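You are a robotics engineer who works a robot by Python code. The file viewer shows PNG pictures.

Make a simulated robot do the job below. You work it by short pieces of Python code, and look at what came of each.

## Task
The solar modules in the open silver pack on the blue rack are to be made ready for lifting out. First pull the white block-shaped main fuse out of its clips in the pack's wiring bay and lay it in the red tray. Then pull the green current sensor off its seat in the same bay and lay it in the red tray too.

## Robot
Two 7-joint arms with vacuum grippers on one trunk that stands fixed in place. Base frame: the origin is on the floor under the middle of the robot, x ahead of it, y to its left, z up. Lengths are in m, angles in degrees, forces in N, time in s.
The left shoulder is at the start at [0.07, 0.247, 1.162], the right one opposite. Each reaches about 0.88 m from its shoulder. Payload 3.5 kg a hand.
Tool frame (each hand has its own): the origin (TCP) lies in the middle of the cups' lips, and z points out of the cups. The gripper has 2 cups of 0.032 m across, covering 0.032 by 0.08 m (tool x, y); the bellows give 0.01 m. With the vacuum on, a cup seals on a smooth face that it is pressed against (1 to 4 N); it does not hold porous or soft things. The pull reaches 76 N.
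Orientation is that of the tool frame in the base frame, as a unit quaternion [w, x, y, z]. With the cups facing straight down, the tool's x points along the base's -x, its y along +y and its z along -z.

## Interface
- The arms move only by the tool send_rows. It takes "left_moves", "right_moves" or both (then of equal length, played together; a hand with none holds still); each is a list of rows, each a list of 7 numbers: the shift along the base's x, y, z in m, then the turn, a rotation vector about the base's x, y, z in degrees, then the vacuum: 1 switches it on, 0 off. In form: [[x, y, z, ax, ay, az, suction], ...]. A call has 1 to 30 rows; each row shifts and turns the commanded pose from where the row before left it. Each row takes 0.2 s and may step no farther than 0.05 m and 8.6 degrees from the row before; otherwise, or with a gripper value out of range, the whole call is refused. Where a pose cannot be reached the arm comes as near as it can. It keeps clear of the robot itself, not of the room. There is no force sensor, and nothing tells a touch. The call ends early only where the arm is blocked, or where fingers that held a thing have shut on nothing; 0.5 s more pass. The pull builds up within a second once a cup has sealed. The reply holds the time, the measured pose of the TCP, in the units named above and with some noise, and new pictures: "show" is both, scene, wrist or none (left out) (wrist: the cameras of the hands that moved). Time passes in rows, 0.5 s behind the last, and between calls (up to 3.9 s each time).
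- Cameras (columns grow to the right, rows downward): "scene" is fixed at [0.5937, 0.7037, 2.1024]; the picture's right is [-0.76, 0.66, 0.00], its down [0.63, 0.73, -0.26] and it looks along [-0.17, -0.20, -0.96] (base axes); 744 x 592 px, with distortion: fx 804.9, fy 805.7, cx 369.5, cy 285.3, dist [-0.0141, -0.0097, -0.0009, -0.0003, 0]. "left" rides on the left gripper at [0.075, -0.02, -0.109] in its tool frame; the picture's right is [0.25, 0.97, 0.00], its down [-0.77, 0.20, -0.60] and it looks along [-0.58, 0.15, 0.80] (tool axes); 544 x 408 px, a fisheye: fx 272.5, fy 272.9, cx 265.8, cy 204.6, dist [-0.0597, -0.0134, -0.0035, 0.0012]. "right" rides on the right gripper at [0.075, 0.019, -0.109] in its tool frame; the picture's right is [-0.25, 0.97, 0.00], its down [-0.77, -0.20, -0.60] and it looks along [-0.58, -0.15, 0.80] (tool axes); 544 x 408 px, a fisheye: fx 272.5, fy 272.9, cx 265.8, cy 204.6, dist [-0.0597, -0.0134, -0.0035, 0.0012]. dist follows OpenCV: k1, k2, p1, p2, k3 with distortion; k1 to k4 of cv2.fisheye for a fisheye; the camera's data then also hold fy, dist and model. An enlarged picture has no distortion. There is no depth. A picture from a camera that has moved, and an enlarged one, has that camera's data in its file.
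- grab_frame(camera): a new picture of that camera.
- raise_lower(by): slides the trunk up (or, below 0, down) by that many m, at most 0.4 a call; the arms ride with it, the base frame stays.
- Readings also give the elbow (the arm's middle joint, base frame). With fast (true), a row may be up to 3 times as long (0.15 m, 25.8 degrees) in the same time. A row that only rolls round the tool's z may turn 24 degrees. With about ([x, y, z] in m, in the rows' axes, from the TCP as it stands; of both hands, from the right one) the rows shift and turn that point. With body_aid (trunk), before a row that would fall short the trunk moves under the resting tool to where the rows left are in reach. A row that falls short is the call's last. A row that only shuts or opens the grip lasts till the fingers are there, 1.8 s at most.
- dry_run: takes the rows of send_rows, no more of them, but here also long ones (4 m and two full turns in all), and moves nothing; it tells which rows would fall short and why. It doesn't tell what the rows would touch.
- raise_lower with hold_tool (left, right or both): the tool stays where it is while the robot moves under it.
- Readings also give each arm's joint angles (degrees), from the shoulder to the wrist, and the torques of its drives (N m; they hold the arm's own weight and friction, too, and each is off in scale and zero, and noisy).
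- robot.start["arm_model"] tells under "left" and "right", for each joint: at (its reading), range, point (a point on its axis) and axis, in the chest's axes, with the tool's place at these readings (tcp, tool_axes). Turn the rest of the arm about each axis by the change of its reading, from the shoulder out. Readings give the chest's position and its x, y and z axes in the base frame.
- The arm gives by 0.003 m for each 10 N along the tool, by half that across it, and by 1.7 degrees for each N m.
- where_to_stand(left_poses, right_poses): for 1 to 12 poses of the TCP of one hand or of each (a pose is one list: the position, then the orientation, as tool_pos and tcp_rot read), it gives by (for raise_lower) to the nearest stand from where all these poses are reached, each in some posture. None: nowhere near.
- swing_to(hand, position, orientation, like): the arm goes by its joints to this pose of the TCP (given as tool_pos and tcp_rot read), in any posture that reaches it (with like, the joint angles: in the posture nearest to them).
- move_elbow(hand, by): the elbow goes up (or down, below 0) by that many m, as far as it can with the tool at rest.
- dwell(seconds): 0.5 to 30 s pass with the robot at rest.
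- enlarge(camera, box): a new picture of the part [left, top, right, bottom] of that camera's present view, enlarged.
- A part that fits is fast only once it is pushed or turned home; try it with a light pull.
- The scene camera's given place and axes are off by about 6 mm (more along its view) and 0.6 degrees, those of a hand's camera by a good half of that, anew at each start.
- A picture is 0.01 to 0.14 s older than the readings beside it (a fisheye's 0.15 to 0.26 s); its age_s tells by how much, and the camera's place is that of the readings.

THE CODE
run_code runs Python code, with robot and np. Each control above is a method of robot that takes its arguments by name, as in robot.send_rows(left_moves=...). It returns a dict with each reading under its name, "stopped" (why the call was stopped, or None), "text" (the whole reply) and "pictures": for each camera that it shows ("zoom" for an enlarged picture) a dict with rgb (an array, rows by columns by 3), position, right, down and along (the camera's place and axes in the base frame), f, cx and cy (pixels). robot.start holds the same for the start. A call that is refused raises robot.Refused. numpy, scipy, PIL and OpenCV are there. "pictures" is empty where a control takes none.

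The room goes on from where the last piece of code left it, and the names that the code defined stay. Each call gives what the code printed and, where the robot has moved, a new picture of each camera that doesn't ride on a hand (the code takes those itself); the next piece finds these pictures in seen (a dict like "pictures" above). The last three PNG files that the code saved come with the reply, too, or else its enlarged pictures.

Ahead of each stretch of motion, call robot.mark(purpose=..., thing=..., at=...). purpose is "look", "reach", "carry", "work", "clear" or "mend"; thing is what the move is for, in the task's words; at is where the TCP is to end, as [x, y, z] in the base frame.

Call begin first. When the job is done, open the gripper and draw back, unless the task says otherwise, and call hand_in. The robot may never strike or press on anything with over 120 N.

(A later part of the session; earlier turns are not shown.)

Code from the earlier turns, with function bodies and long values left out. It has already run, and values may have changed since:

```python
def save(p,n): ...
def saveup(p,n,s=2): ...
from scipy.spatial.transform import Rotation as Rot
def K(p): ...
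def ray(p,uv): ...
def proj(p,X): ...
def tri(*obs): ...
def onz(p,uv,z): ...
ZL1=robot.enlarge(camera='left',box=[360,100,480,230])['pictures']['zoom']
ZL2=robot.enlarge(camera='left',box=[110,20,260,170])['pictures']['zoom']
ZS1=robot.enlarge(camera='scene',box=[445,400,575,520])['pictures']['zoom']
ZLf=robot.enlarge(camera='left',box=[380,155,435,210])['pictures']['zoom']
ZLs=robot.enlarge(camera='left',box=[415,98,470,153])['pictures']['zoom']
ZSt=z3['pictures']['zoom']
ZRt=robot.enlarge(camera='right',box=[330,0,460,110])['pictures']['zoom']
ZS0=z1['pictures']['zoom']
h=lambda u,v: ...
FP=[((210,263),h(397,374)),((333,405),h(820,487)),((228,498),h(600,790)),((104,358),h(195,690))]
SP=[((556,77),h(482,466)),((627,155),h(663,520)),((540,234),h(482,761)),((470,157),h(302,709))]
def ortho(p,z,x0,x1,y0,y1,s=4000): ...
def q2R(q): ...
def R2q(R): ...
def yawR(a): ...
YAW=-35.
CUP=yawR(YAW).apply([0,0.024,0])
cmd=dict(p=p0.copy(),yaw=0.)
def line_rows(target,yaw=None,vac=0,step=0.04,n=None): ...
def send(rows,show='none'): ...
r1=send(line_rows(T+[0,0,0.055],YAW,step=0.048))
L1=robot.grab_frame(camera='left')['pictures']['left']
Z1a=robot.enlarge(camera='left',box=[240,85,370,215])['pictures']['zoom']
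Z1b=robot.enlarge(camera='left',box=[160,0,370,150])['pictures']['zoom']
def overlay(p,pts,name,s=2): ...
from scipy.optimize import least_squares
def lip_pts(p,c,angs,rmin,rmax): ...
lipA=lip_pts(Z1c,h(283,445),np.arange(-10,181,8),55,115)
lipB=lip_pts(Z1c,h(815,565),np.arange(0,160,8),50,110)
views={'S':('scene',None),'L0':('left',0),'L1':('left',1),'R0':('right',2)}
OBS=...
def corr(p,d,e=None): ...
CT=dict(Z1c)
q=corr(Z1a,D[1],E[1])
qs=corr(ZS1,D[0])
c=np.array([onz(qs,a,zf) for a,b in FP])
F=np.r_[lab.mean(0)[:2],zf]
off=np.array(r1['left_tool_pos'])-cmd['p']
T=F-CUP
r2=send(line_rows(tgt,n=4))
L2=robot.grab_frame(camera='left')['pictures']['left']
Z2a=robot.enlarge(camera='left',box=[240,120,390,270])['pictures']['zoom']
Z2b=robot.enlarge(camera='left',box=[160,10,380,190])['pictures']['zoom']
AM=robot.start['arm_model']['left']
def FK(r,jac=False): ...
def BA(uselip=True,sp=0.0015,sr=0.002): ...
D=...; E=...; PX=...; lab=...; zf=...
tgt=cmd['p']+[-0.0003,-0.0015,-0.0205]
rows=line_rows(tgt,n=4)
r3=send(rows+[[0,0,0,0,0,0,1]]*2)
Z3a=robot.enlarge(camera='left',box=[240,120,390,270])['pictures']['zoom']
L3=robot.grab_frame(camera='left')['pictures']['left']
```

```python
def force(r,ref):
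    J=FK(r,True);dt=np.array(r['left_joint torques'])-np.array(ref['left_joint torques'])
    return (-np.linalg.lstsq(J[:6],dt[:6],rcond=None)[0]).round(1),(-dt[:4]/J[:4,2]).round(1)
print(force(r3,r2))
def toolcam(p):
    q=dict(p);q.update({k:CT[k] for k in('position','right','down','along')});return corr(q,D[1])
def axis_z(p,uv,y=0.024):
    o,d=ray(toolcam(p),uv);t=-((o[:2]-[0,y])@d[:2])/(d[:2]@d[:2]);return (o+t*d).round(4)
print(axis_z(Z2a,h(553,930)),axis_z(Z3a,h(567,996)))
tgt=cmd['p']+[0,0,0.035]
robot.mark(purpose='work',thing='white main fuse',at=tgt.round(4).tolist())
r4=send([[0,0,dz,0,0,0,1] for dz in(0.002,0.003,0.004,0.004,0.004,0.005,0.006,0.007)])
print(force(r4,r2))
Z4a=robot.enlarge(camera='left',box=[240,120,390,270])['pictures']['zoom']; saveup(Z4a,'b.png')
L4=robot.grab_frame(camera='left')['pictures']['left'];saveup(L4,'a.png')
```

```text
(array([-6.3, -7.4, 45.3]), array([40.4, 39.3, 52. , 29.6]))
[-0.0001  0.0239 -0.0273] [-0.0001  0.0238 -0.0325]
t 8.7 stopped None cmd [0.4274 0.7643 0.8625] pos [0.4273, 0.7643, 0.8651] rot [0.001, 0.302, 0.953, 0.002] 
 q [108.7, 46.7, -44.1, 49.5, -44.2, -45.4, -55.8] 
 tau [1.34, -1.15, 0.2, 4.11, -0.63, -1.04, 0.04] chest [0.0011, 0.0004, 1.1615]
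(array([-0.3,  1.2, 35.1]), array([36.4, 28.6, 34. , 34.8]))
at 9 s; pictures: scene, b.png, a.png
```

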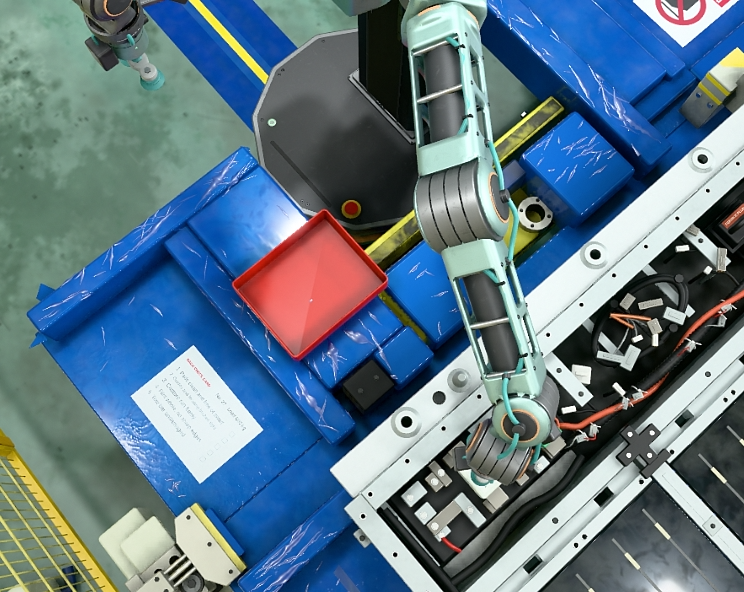

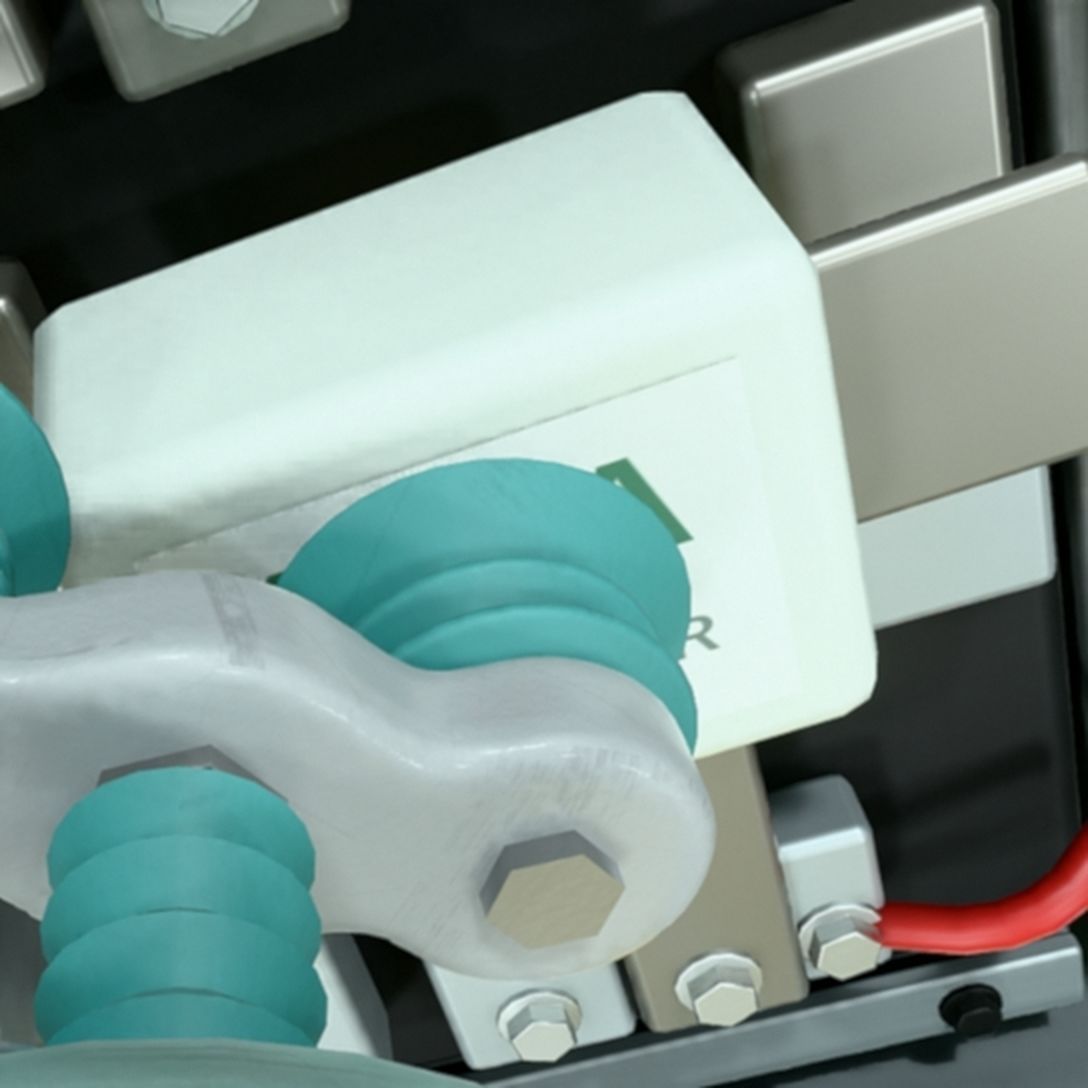

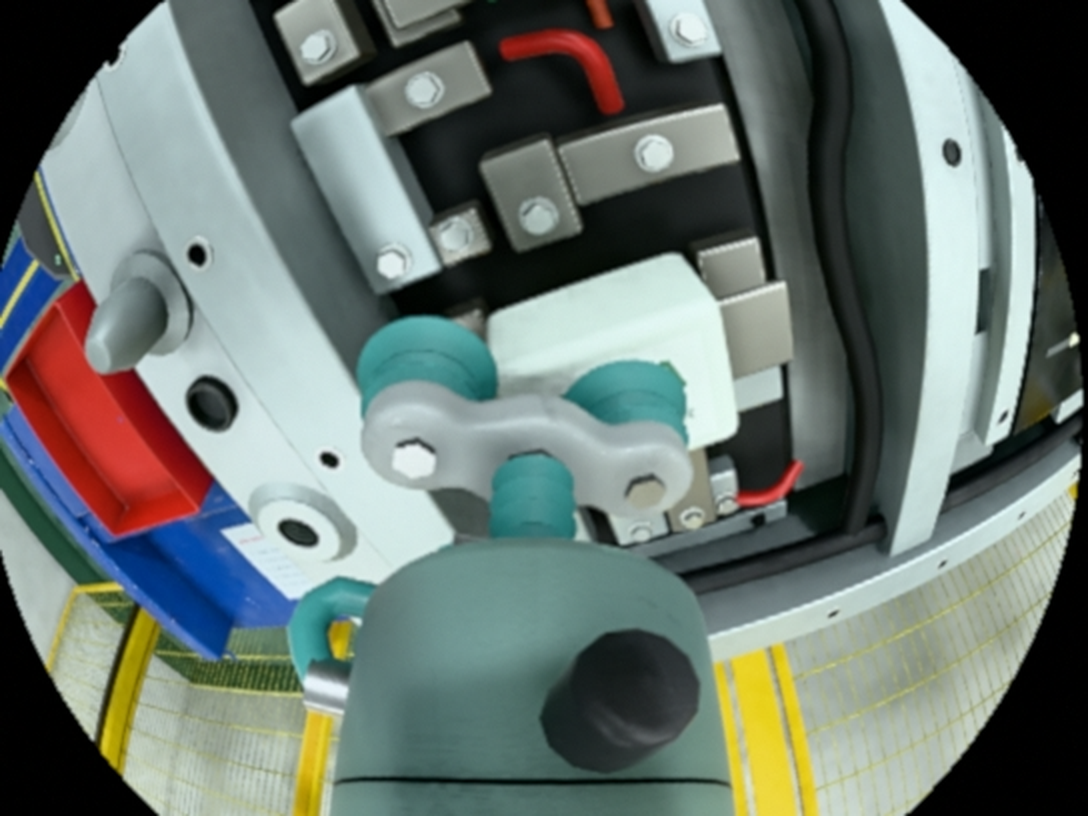

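```python
print('bolt B',axis_z(Z4a,h(553,901)),'bolt A',axis_z(L4,h(414,461),-.024),axis_z(L2,h(411,457),-.024))
def on_plane(p,uv,axis,val):
    o,d=ray(p,uv);return (o+d*(val-o[axis])/d[axis]).round(4)
q=corr(Z2a,D[1],E[3])
print('fuse side bottom',[on_plane(q,h(*uv),0,0.4426-0.0225) for uv in[(100,235),(350,147),(630,50)]])
q=corr(ZLf,D[1],E[0])
print('fuse end bottom',[on_plane(q,h(*uv),1,0.7854-0.029) for uv in[(285,288),(117,570)]])
print(tri((corr(ZLf,D[1],E[0]),h(297,278)),(corr(Z2a,D[1],E[3]),h(78,248))))
# tray floor corners
qa=corr(ZL2,D[1],E[0]);qb=corr(ZRt,D[2],E[2]);qs=corr(ZSt,D[0])
print(tri((qa,(234,431)),(qb,h(106,944))),tri((qa,(222,146)),(qs,(360,76))))
print('floor edge +y wall',on_plane(qb,h(377,508),1,0.434),on_plane(qb,h(309,893),1,0.434))
print('floor edge -y wall',on_plane(qa,(234,431),1,0.262),on_plane(qa,(220,146),1,0.262))
print('pin',tri((corr(ZS0,D[0]),(257,21)),(corr(ZL1,D[1],E[0]),(47,226))))
save(robot.enlarge(camera='scene',box=[430,410,550,530])['pictures']['zoom'],'a.png')
saveup(robot.enlarge(camera='left',box=[160,130,300,280])['pictures']['zoom'],'b.png')
```

```text
bolt B [ 0.0001  0.0242 -0.0249] bolt A [-0.     -0.0234 -0.0276] [ 0.     -0.0242 -0.0268]
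fuse side bottom [array([0.4201, 0.7613, 0.8039]), array([0.4201, 0.7849, 0.8038]), array([0.4201, 0.8096, 0.8041])]
fuse end bottom [array([0.4229, 0.7564, 0.8033]), array([0.4627, 0.7564, 0.8058])]
(array([0.4218, 0.7583, 0.8014]), [0.0002, 0.0002])
(array([0.5241, 0.2681, 0.693 ]), [0.0017, 0.0017]) (array([0.3221, 0.2662, 0.6826]), [0.0004, 0.0004])
floor edge +y wall [0.321  0.434  0.6759] [0.5315 0.434  0.6808]
floor edge -y wall [0.5287 0.262  0.6792] [0.3231 0.262  0.6749]
pin (array([0.3646, 0.6551, 0.867 ]), [0.0001, 0.0001])
at 9 s; pictures: a.png, b.png
```

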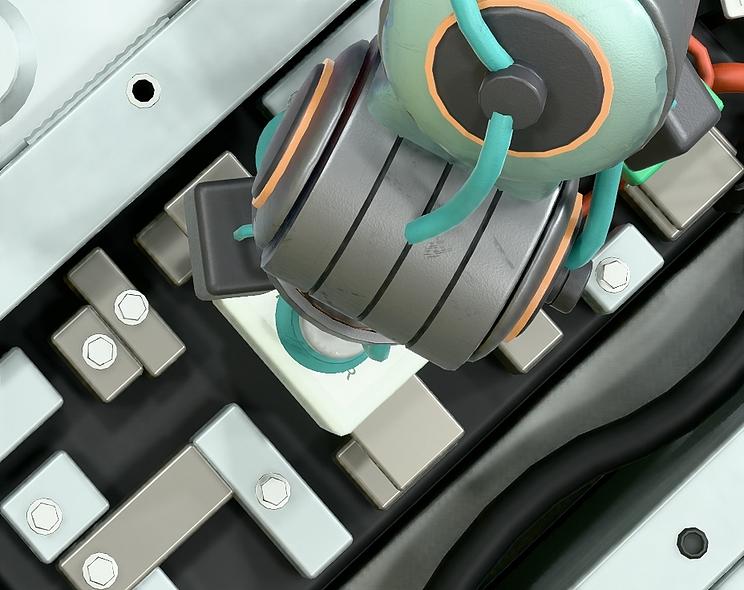

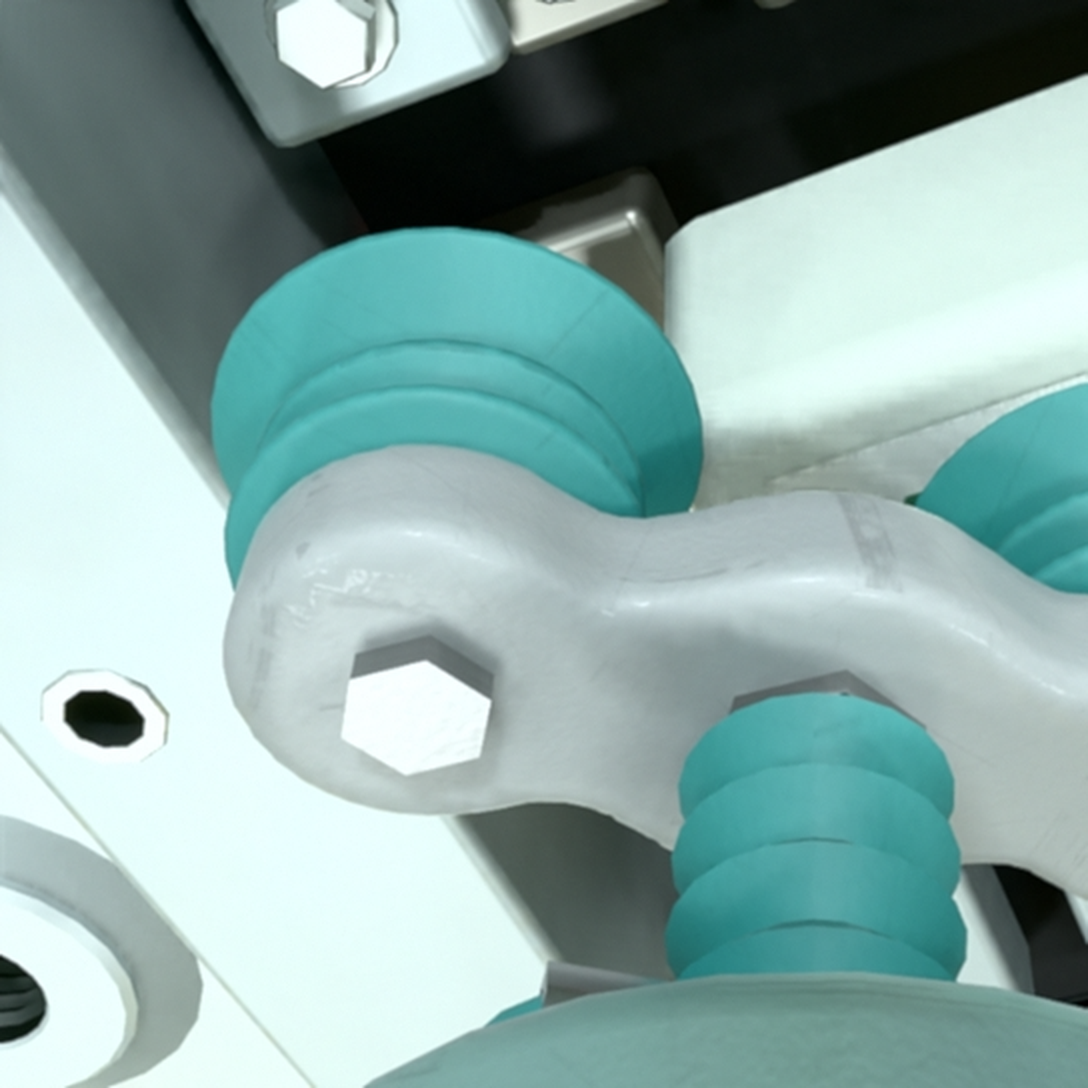

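```python
from scipy.interpolate import BSpline
def curve_rows(ctrl,vac,vmax=0.035,acc=0.009,yaw=None):
    P=np.vstack([cmd['p'],ctrl]);k=min(2,len(P)-1)
    kn=np.r_[[0]*k,np.linspace(0,1,len(P)-k+1),[1]*k]
    C=BSpline(kn,P,k)(np.linspace(0,1,1000));s=np.r_[0,np.cumsum(np.linalg.norm(np.diff(C,axis=0),axis=1))]
    n=2
    while True:
        i=np.arange(n);v=np.minimum(vmax,acc*np.minimum(i+1,n-i))
        if v.sum()>=s[-1]:break
        n+=1
    ss=np.r_[0,np.cumsum(v)]*s[-1]/v.sum()
    W=np.c_[[np.interp(ss,s,C[:,j]) for j in range(3)]].T
    dy=(0 if yaw is None else yaw-cmd['yaw'])*np.diff(ss)/s[-1]
    return [[*map(float,d),0,0,float(a),vac] for d,a in zip(np.diff(W,axis=0),dy)],W
PF=np.array([0.468,0.348,0.714])-CUP
x,y,z=cmd['p']
rows,W=curve_rows([[x,y,0.935],[x+0.012,0.60,0.935],[PF[0],0.46,0.92],[PF[0],PF[1],0.84],[PF[0],PF[1],0.738]],1)
print(len(rows),W.round(3));d=robot.dry_run(left_moves=rows)['text'];print(d)
assert 'every row' in d
robot.mark(purpose='carry',thing='white main fuse',at=PF.round(4).tolist())
r5=send(rows)
L5=robot.grab_frame(camera='left')['pictures']['left'];saveup(L5,'a.png')
R5=robot.enlarge(camera='right',box=[335,0,455,105])['pictures']['zoom'];saveup(R5,'b.png')
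S5=robot.enlarge(camera='scene',box=[215,195,405,375])['pictures']['zoom'];save(S5,'c.png')
```

```text
20 [[0.427 0.764 0.862]
 [0.427 0.764 0.871]
 [0.428 0.761 0.889]
 [0.429 0.749 0.912]
 [0.431 0.72  0.93 ]
 [0.433 0.686 0.935]
 [0.436 0.652 0.935]
 [0.439 0.617 0.934]
 [0.442 0.583 0.932]
 [0.445 0.549 0.929]
 [0.448 0.515 0.925]
 [0.451 0.481 0.918]
 [0.453 0.449 0.907]
 [0.454 0.417 0.893]
 [0.454 0.388 0.876]
 [0.454 0.362 0.853]
 [0.454 0.344 0.823]
 [0.454 0.334 0.791]
 [0.454 0.33  0.765]
 [0.454 0.328 0.747]
 [0.454 0.328 0.738]]
every row is in reach
t 13.9 stopped None cmd [0.4542 0.3283 0.738 ] pos [0.4557, 0.3287, 0.7384] rot [-0.002, 0.302, 0.953, 0.001] 
 q [104.1, -11.0, -30.5, 106.5, -32.1, -0.1, -32.8] 
 tau [5.58, 0.31, 2.94, 1.37, -1.1, -0.68, -0.09] chest [0.0011, 0.0, 1.162]
at 14 s; pictures: scene, a.png, b.png, c.png
```

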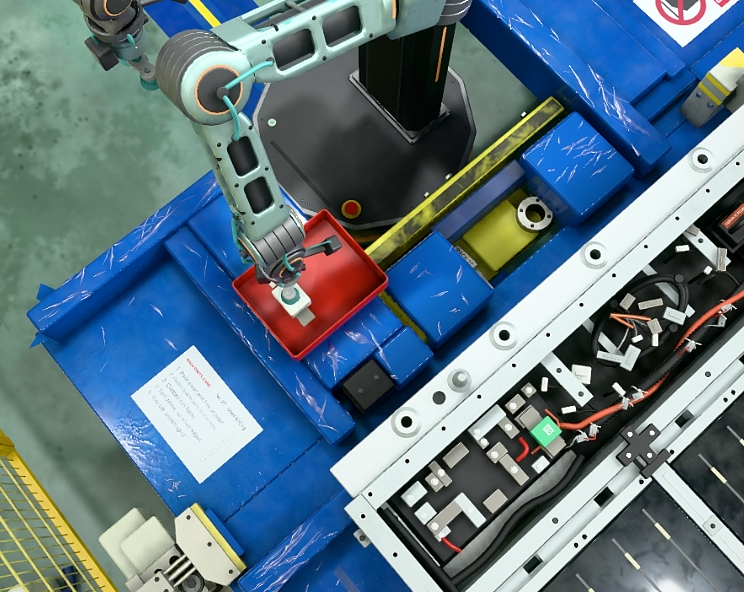

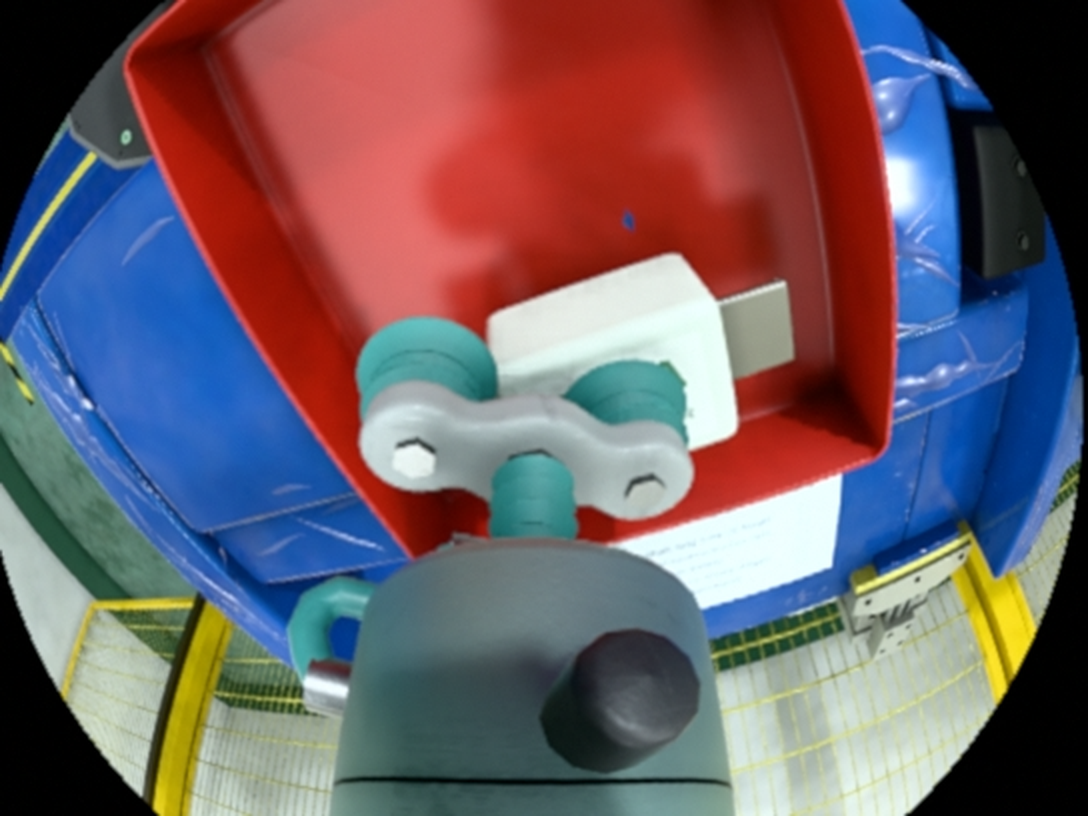

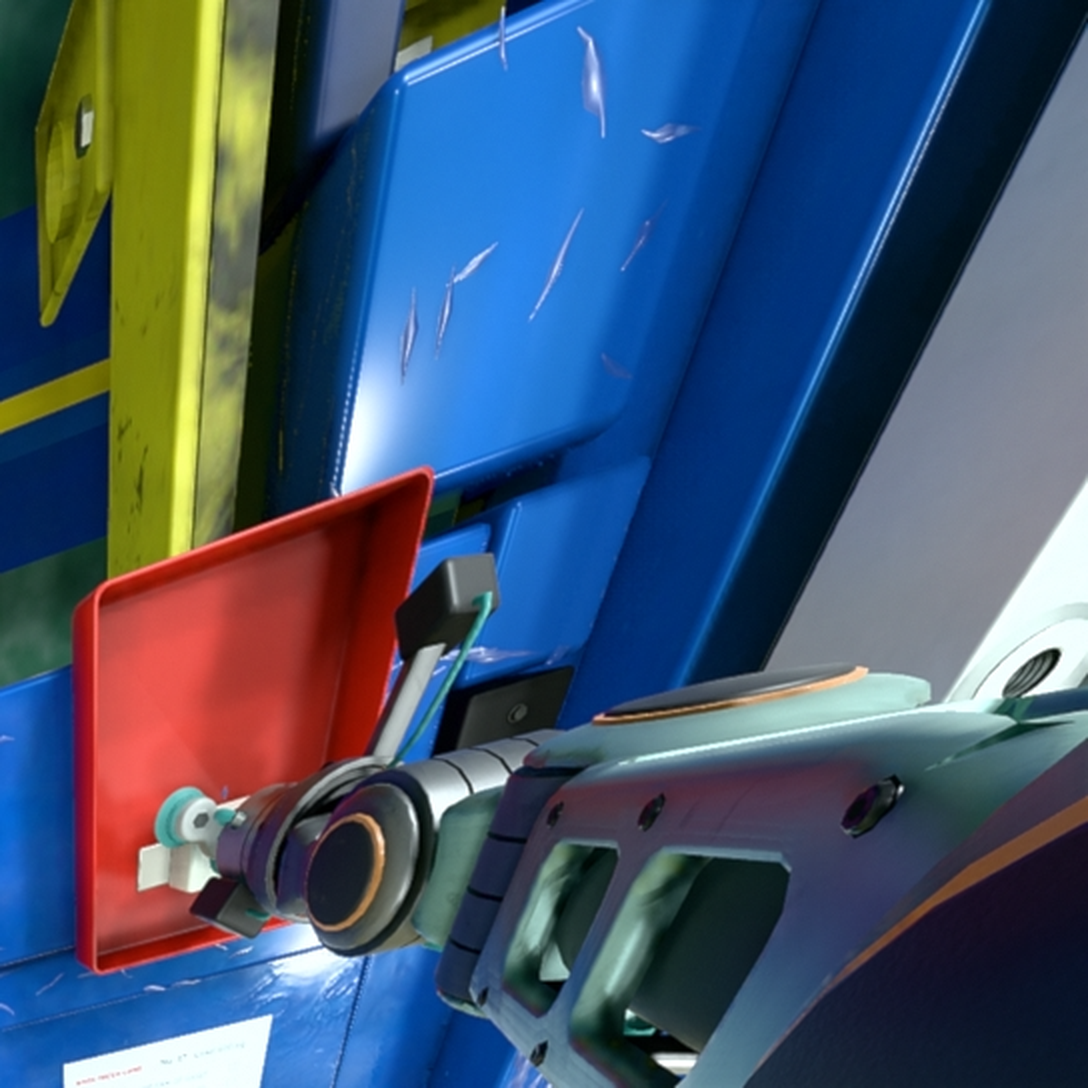

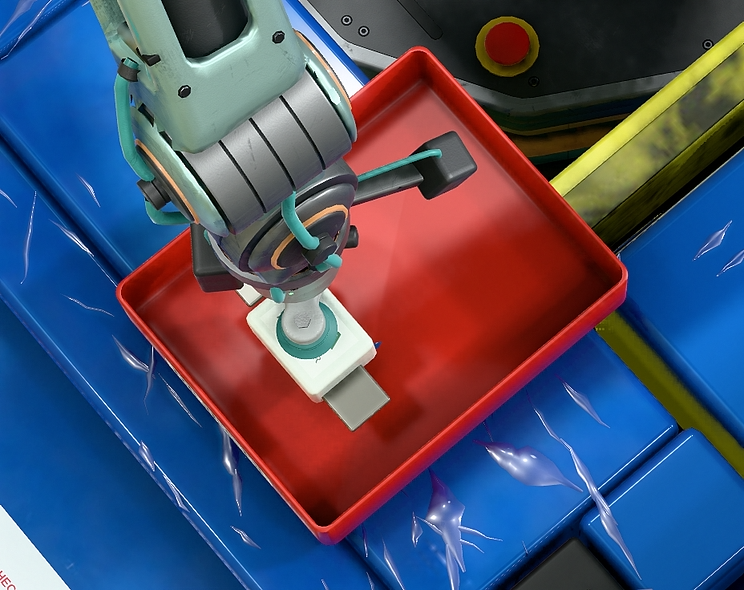

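```python
views['L5']=('left',4)
OBS['speck'].append(('L5',L5,h(628,220)));OBS['t1'].append(('L5',L5,h(129,56)));OBS['t3'].append(('L5',L5,h(884,451)))
OBS['b1']=[('S',ZSt,(486,460)),('R0',ZRt,h(523,705)),('L5',L5,h(1021,167))]
OBS['b2']=[('S',ZSt,(447,493)),('R0',ZRt,h(502,770)),('L5',L5,h(1024,242))]
D,E,PX=BA(True)
print({k:v.round(4).tolist() for k,v in PX.items()})
q5=corr(L5,D[1],E[4])
print('floor corner',tri((q5,h(207,48)),(corr(ZL2,D[1],E[0]),(220,145)),(corr(ZSt,D[0]),(360,76))))
print([on_plane(q5,h(*uv),1,PX['t3'][1]-0.001) for uv in[(800,110),(822,220),(832,340)]])
print([on_plane(q5,h(*uv),1,PX['t1'][1]+0.001) for uv in[(222,110),(275,215)]])
```

```text
cost 48.18142541012613 286 
D [[-0.0011 -0.0005  0.001  -0.0043  0.001   0.0044]
 [ 0.0002 -0.0018  0.007   0.003  -0.0055 -0.0044]
 [ 0.0003 -0.0001  0.0023 -0.0003  0.0006 -0.0002]] 
E [[-0.0011 -0.0007 -0.0005 -0.0002  0.0003 -0.0017]
 [-0.0002 -0.0002 -0.0016 -0.0002 -0.      0.0043]
 [ 0.0001  0.0001 -0.0001  0.     -0.0001  0.0001]
 [ 0.0016  0.0014  0.0018 -0.0001  0.0004 -0.0004]
 [-0.0001 -0.0001  0.0006 -0.0002 -0.0001  0.0004]]
{'A': [0.4001, 0.7771, 0.8209], 'B': [0.3923, 0.814, 0.8192], 'C': [0.4854, 0.813, 0.8175], 'D': [0.3527, 0.7608, 0.8135], 'E': [0.3586, 0.8361, 0.8179], 'G': [0.3978, 0.7514, 0.8149], 'H': [0.3965, 0.7325, 0.8202], 'fA': [0.432, 0.7983, 0.832], 'f4': [0.4379, 0.7685, 0.8327], 'f0a': [0.4361, 0.7791, 0.8324], 'f0b': [0.4361, 0.7864, 0.8323], 'cs': [0.318, 0.7971, 0.8303], 'h1': [0.3614, 0.6949, 0.8482], 'h2': [0.4363, 0.6948, 0.8487], 'h3': [0.5112, 0.6944, 0.8492], 'h4': [0.4009, 0.9066, 0.8408], 'h5': [0.3845, 0.9528, 0.84], 'h6': [0.4026, 0.9526, 0.8401], 't1': [0.3162, 0.2589, 0.7164], 't2': [0.3157, 0.4369, 0.7129], 't3': [0.533, 0.4361, 0.7168], 't4': [0.531, 0.2592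, 0.7221], 'speck': [0.4404, 0.3648, 0.6785], 'cs0': [0.3059, 0.797, 0.8297], 'cs1': [0.3058, 0.8109, 0.8297], 'cs2': [0.3179, 0.8109, 0.8305], 'l1': [0.426, 0.7639, 0.8331], 'l2': [0.4269, 0.8078, 0.8319], 'b1': [0.4446, 0.5494, 0.6865], 'b2': [0.4811, 0.5489, 0.6863]}
floor corner (array([0.3223, 0.2647, 0.6797]), [0.0009, 0.0002, 0.0007])
[array([0.4192, 0.4351, 0.6704]), array([0.4608, 0.4351, 0.6703]), array([0.5138, 0.4351, 0.6686])]
[array([0.3491, 0.2599, 0.6792]), array([0.394 , 0.2599, 0.6778])]
at 14 s; pictures: none, as the robot has not moved
```

```python
tgt=np.r_[cmd['p'][:2],0.7075]
robot.mark(purpose='carry',thing='white main fuse',at=tgt.round(4).tolist())
d=tgt[2]-cmd['p'][2]
r6=send([[0,0,d*k,0,0,0,1] for k in(0.25,0.33,0.22,0.13,0.07)])
L6=robot.grab_frame(camera='left')['pictures']['left'];saveup(L6,'a.png')
Z6a=robot.enlarge(camera='left',box=[240,120,390,270])['pictures']['zoom']; saveup(Z6a,'b.png')
```

```text
t 15.2 stopped None cmd [0.4542 0.3283 0.7075] pos [0.4541, 0.3265, 0.7121] rot [0.003, 0.302, 0.953, 0.007] 
 q [100.6, -10.6, -29.4, 104.0, -30.2, 2.1, -31.6] 
 tau [-0.55, 0.77, 3.55, -0.58, -0.23, -0.12, 0.02] chest [-0.0021, -0.0005, 1.162]
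at 15 s; pictures: scene, a.png, b.png
```

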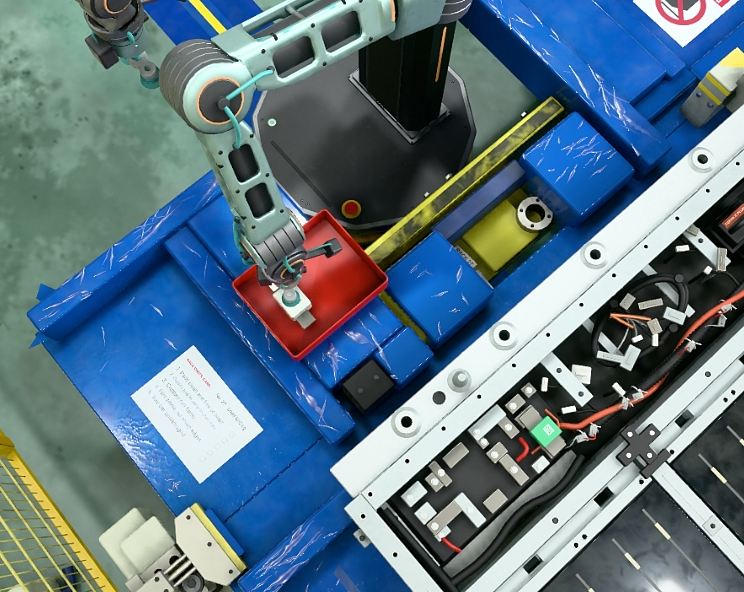

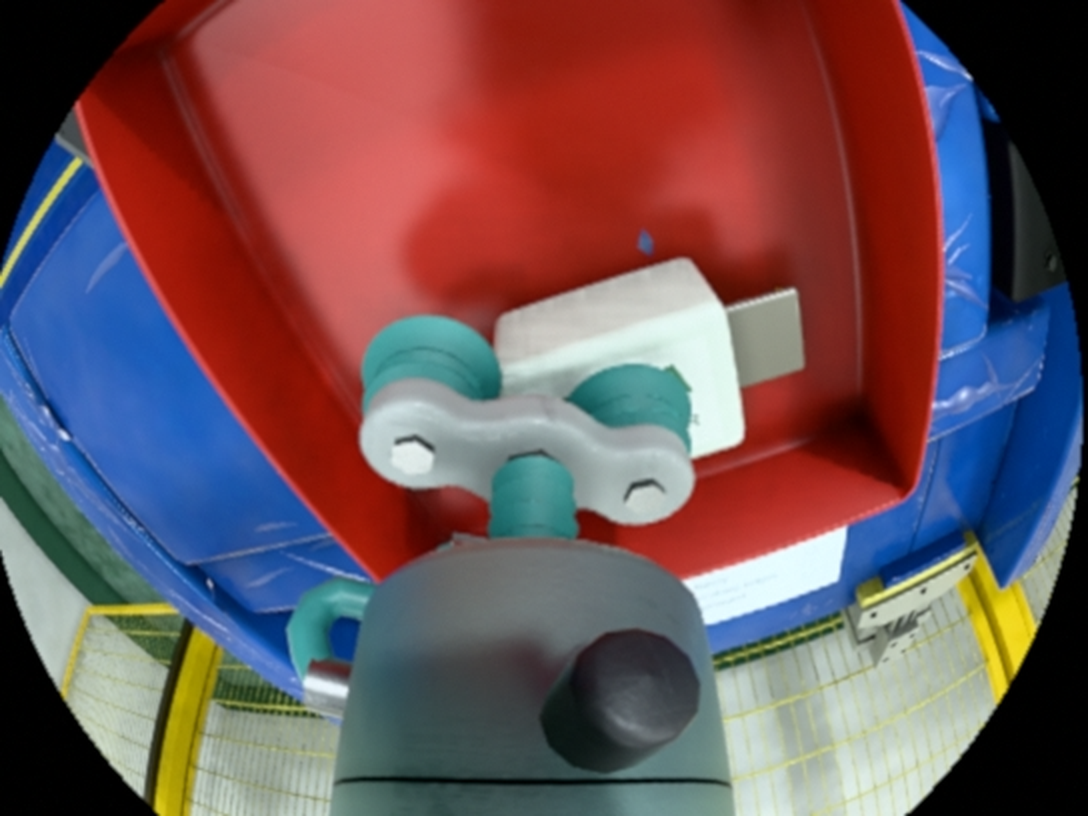

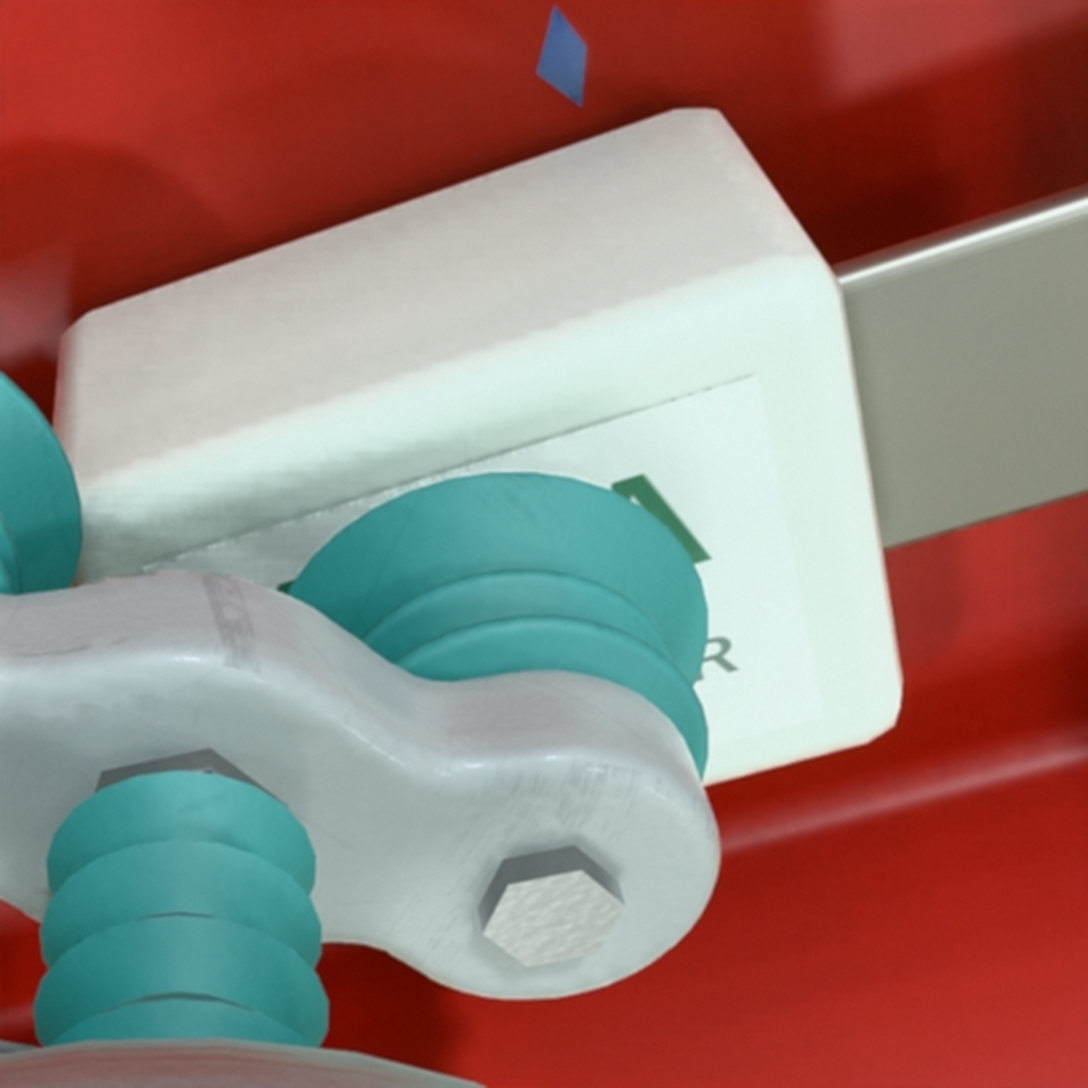

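```python
zs=0.830
c=np.array([onz(corr(ZS1,D[0]),a,zs) for a,b in SP]);print(c,c.mean(0))
c2=np.array([onz(corr(ZLs,D[1],E[0]),b,zs) for a,b in SP]);print(c2,c2.mean(0))
S=(c.mean(0)+c2.mean(0))/2
OFF=np.array([0.0024,0.0012,0])
TS=S-CUP-OFF
x,y,z=cmd['p']
rows,W=curve_rows([[x,y,0.83],[0.41,0.47,0.915],[0.35,0.64,0.92],[TS[0],TS[1],0.915],[TS[0],TS[1],0.856]],0,vmax=0.045,acc=0.011)
print(len(rows),W.round(3));d=robot.dry_run(left_moves=rows)['text'];print(d);assert 'every row' in d
robot.mark(purpose='clear',thing='white main fuse',at=cmd['p'].round(4).tolist())
r7=send([[0,0,0,0,0,0,0]]*2)
assert r7['left_joint torques'][0]>8, 'vacuum still on?'
robot.mark(purpose='reach',thing='green current sensor',at=(S-CUP).round(4).tolist())
r8=send(rows)
L8=robot.grab_frame(camera='left')['pictures']['left'];saveup(L8,'a.png')
Z8a=robot.enlarge(camera='left',box=[240,110,380,250])['pictures']['zoom']; saveup(Z8a,'b.png')
overlay(corr(Z8a,D[1]),np.vstack([c,[PX[k] for k in('cs','cs0','cs1','cs2','E')]]),'c.png')
```

```text
[[0.2972 0.7878 0.83  ]
 [0.2975 0.8203 0.83  ]
 [0.3357 0.8197 0.83  ]
 [0.3356 0.7878 0.83  ]] [0.3165 0.8039 0.83  ]
[[0.2973 0.7863 0.83  ]
 [0.2969 0.8184 0.83  ]
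 [0.3349 0.8196 0.83  ]
 [0.3351 0.7858 0.83  ]] [0.31605  0.802525 0.83    ]
18 [[0.454 0.328 0.708]
 [0.454 0.328 0.718]
 [0.454 0.33  0.739]
 [0.452 0.334 0.77 ]
 [0.449 0.346 0.81 ]
 [0.442 0.368 0.846]
 [0.432 0.4   0.873]
 [0.42  0.436 0.892]
 [0.408 0.475 0.905]
 [0.394 0.514 0.914]
 [0.38  0.555 0.917]
 [0.366 0.595 0.918]
 [0.352 0.636 0.919]
 [0.337 0.676 0.918]
 [0.323 0.716 0.917]
 [0.31  0.755 0.908]
 [0.302 0.776 0.886]
 [0.3   0.782 0.866]
 [0.3   0.782 0.856]]
every row is in reach
t 16.4 stopped None cmd [0.4542 0.3283 0.7075] pos [0.4536, 0.3269, 0.7079] rot [0.0, 0.303, 0.953, -0.001] 
 q [100.0, -10.0, -29.3, 103.1, -30.6, 1.4, -31.7] 
 tau [18.49, 0.3, -3.92, -1.5, -0.11, 0.09, -0.02] chest [-0.0002, 0.001, 1.162]
t 20.3 stopped None cmd [0.3001 0.7824 0.856 ] pos [0.3019, 0.7806, 0.8556] rot [-0.001, 0.303, 0.953, -0.001] 
 q [117.5, 49.5, -57.9, 67.5, -43.5, -35.0, -71.9] 
 tau [11.56, -10.85, -4.41, -4.63, 0.06, 0.08, -0.12] chest [0.0, 0.0013, 1.1615]
at 20 s; pictures: scene, a.png, b.png, c.png
```

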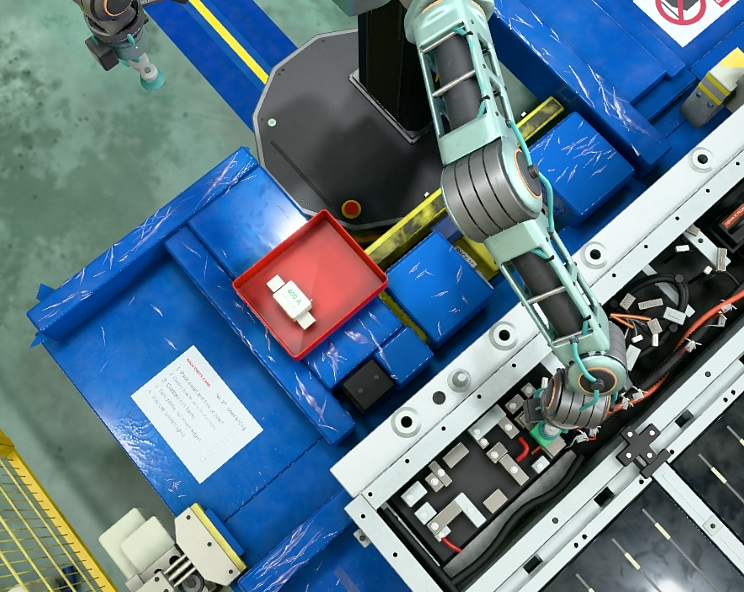

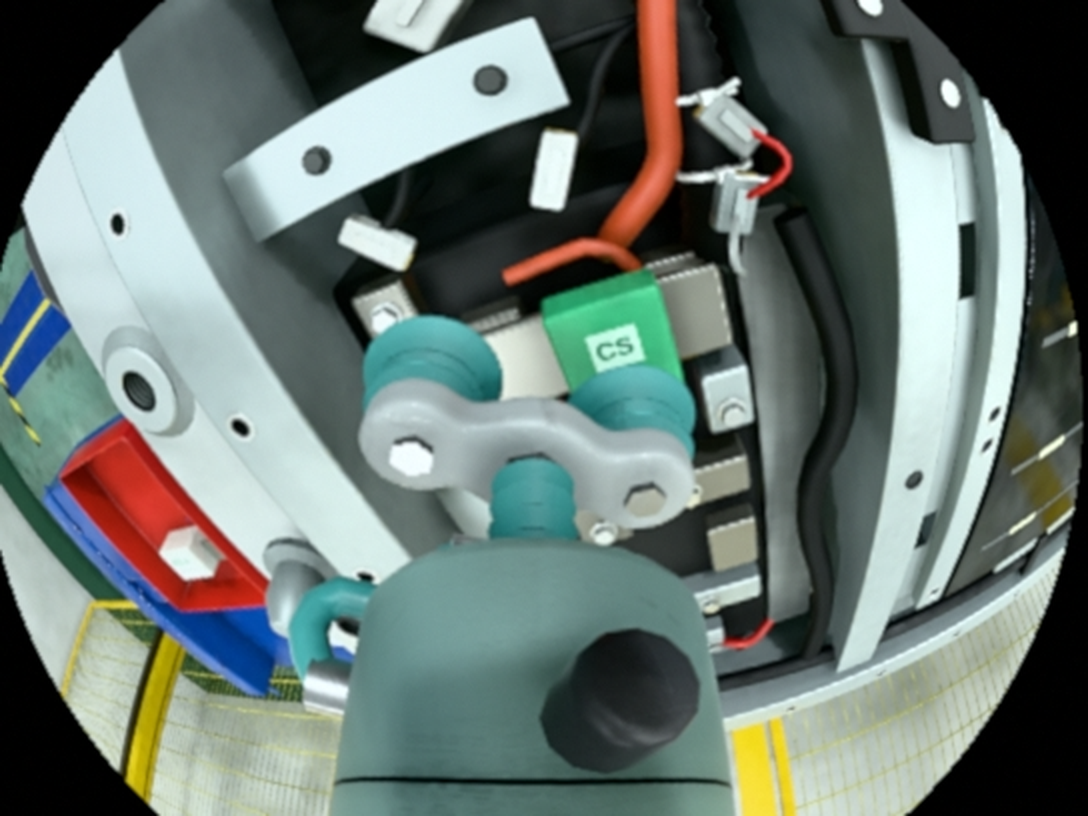

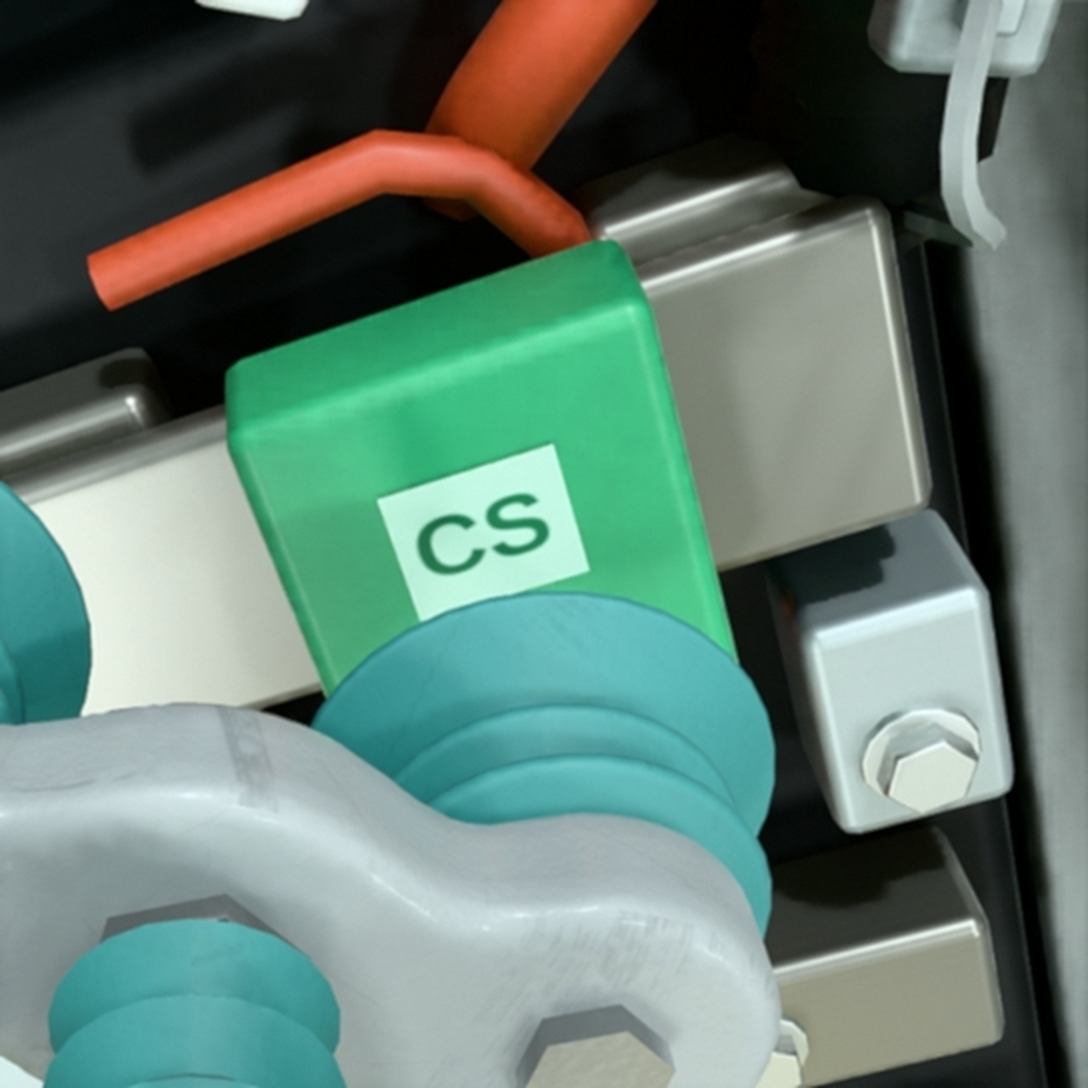

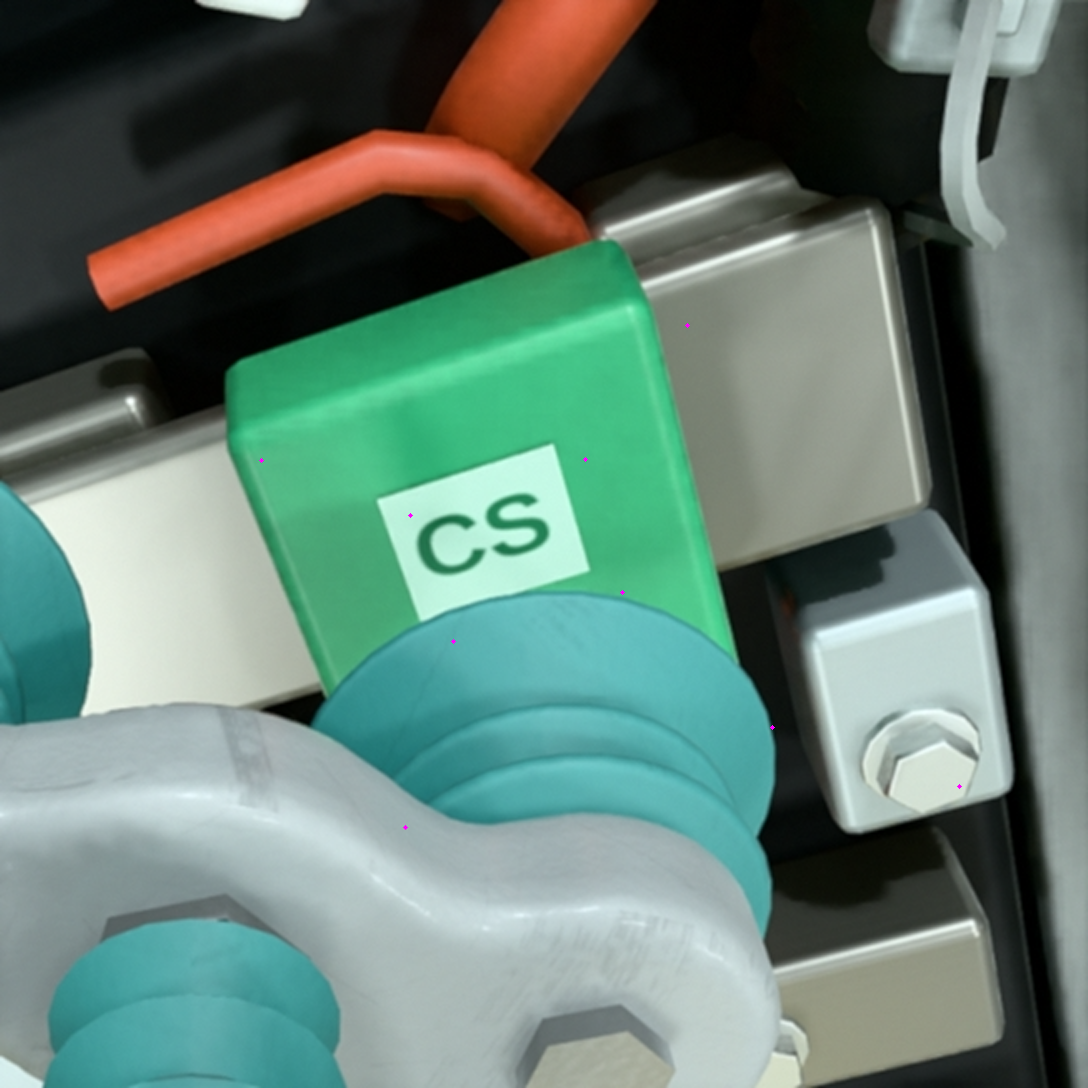

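```python
views['L8']=('left',5)
for n,p,uv in[('cs0',Z8a,(378,497)),('cs1',Z8a,(554,444)),('cs2',Z8a,(590,571)),('E',Z8a,(933,778)),('h4',L8,(914,479)),('h5',L8,(995,414)),('h6',L8,(987,445))]:
    OBS[n].append(('L8',p,h(*uv)))
OBS['k1']=[('S',ZS0,(609,70)),('L0',ZL1,(422,7)),('L8',L8,h(491,80))]
OBS['wire']=[('S',ZS1,(545,48)),('L0',ZLs,h(393,371)),('L8',Z8a,h(98,283))]
D,E,PX=BA(True)
print({k:v.round(4).tolist() for k,v in PX.items() if k in('cs','cs0','cs1','cs2','k1','wire','fA','f4')})
zs=np.mean([PX[k][2] for k in('cs','cs0','cs1','cs2')])
q8=corr(Z8a,D[1],E[5]);qs=corr(ZS1,D[0])
c=np.array([onz(qs,a,zs-0.001) for a,b in SP]);print(c,c.mean(0))
print('edges L8',[onz(q8,h(*uv),zs-0.0005) for uv in[(228,445),(326,693),(648,300),(738,660),(440,362)]])
q1=corr(Z1b,D[1],E[1]);print('edges L1',[onz(q1,h(*uv),zs-0.0005) for uv in[(412,5),(484,250),(710,5),(731,120),(600,195)]])
Mc=np.array([q8['right'],q8['down'],q8['along']]).T;tc=toolcam(Z8a);Mt=np.array([tc['right'],tc['down'],tc['along']]).T
cupw=q8['position']+Mc@Mt.T@(np.array([0,.024,0])-tc['position']);print('cup',cupw.round(4))
print('conn',tri((corr(ZS0,D[0]),(502,42)),(corr(L8,D[1],E[5]),h(378,242)),(corr(ZLs,D[1],E[0]),h(378,125))))
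print('bolt',tri((corr(ZS0,D[0]),(455,58)),(corr(L8,D[1],E[5]),h(384,323))))
```

```text
cost 58.5714705064579 318 
D [[-0.0005 -0.0004  0.0019 -0.0041  0.0003  0.0026]
 [ 0.0002 -0.0018  0.007   0.0032 -0.0054 -0.0047]
 [ 0.     -0.0001  0.0025 -0.0004  0.0007 -0.0006]] 
E [[-0.0011 -0.0008 -0.001  -0.0005  0.0007 -0.001 ]
 [-0.0008 -0.0007 -0.0022 -0.0006 -0.      0.0061]
 [ 0.0001 -0.     -0.0001  0.     -0.0001  0.0001]
 [ 0.0011  0.001   0.0012 -0.0006  0.0004  0.0006]
 [-0.0001 -0.0003  0.0003 -0.0003 -0.      0.0005]
 [ 0.001   0.0012  0.0012  0.0012 -0.0006 -0.0018]]
{'fA': [0.4313, 0.7979, 0.8316], 'f4': [0.4373, 0.7681, 0.8323], 'cs': [0.3174, 0.7964, 0.8301], 'cs0': [0.3053, 0.7963, 0.8295], 'cs1': [0.3053, 0.8102, 0.8298], 'cs2': [0.3172, 0.8102, 0.8302], 'k1': [0.2314, 0.7977, 0.8245], 'wire': [0.2889, 0.7785, 0.8099]}
[[0.2964 0.7872 0.8289]
 [0.2967 0.8197 0.8289]
 [0.3349 0.8192 0.8289]
 [0.3348 0.7873 0.8289]] [0.3157  0.80335 0.8289 ]
edges L8 [array([0.297 , 0.7869, 0.8294]), array([0.3218, 0.7867, 0.8294]), array([0.2966, 0.8195, 0.8294]), array([0.3304, 0.8197, 0.8294]), array([0.296 , 0.804 , 0.8294])]
edges L1 [array([0.3118, 0.7867, 0.8294]), array([0.334 , 0.7866, 0.8294]), array([0.3239, 0.8195, 0.8294]), array([0.3338, 0.8196, 0.8294]), array([0.3345, 0.8025, 0.8294])]
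cup [0.3156 0.8022 0.8563]
conn (array([0.2621, 0.7494, 0.8148]), [0.0004, 0.0002, 0.0002])
bolt (array([0.287 , 0.7385, 0.8137]), [0.0001, 0.0001])
at 20 s; pictures: none, as the robot has not moved
```

```python
tgt=cmd['p']+[0,0.0009,-0.030]
robot.mark(purpose='reach',thing='green current sensor',at=tgt.round(4).tolist())
rows=line_rows(tgt,n=5);rows[-1][6]=1
r9=send(rows+[[0,0,0,0,0,0,1]]*2)
print(force(r9,r8))
Z9a=robot.enlarge(camera='left',box=[240,120,390,270])['pictures']['zoom']; saveup(Z9a,'b.png')
```

```text
t 22.2 stopped None cmd [0.3001 0.7833 0.826 ] pos [0.3007, 0.7824, 0.8256] rot [0.002, 0.302, 0.953, 0.005] 
 q [112.7, 51.0, -53.6, 66.1, -41.9, -32.3, -72.3] 
 tau [1.45, -0.6, 1.24, 3.32, -0.1, -0.79, -0.02] chest [-0.0001, 0.0005, 1.1615]
(array([-0.8, -3.3, 44.8]), array([41.4, 47.8, 42.6, 37.7]))
at 22 s; pictures: scene, b.png
```

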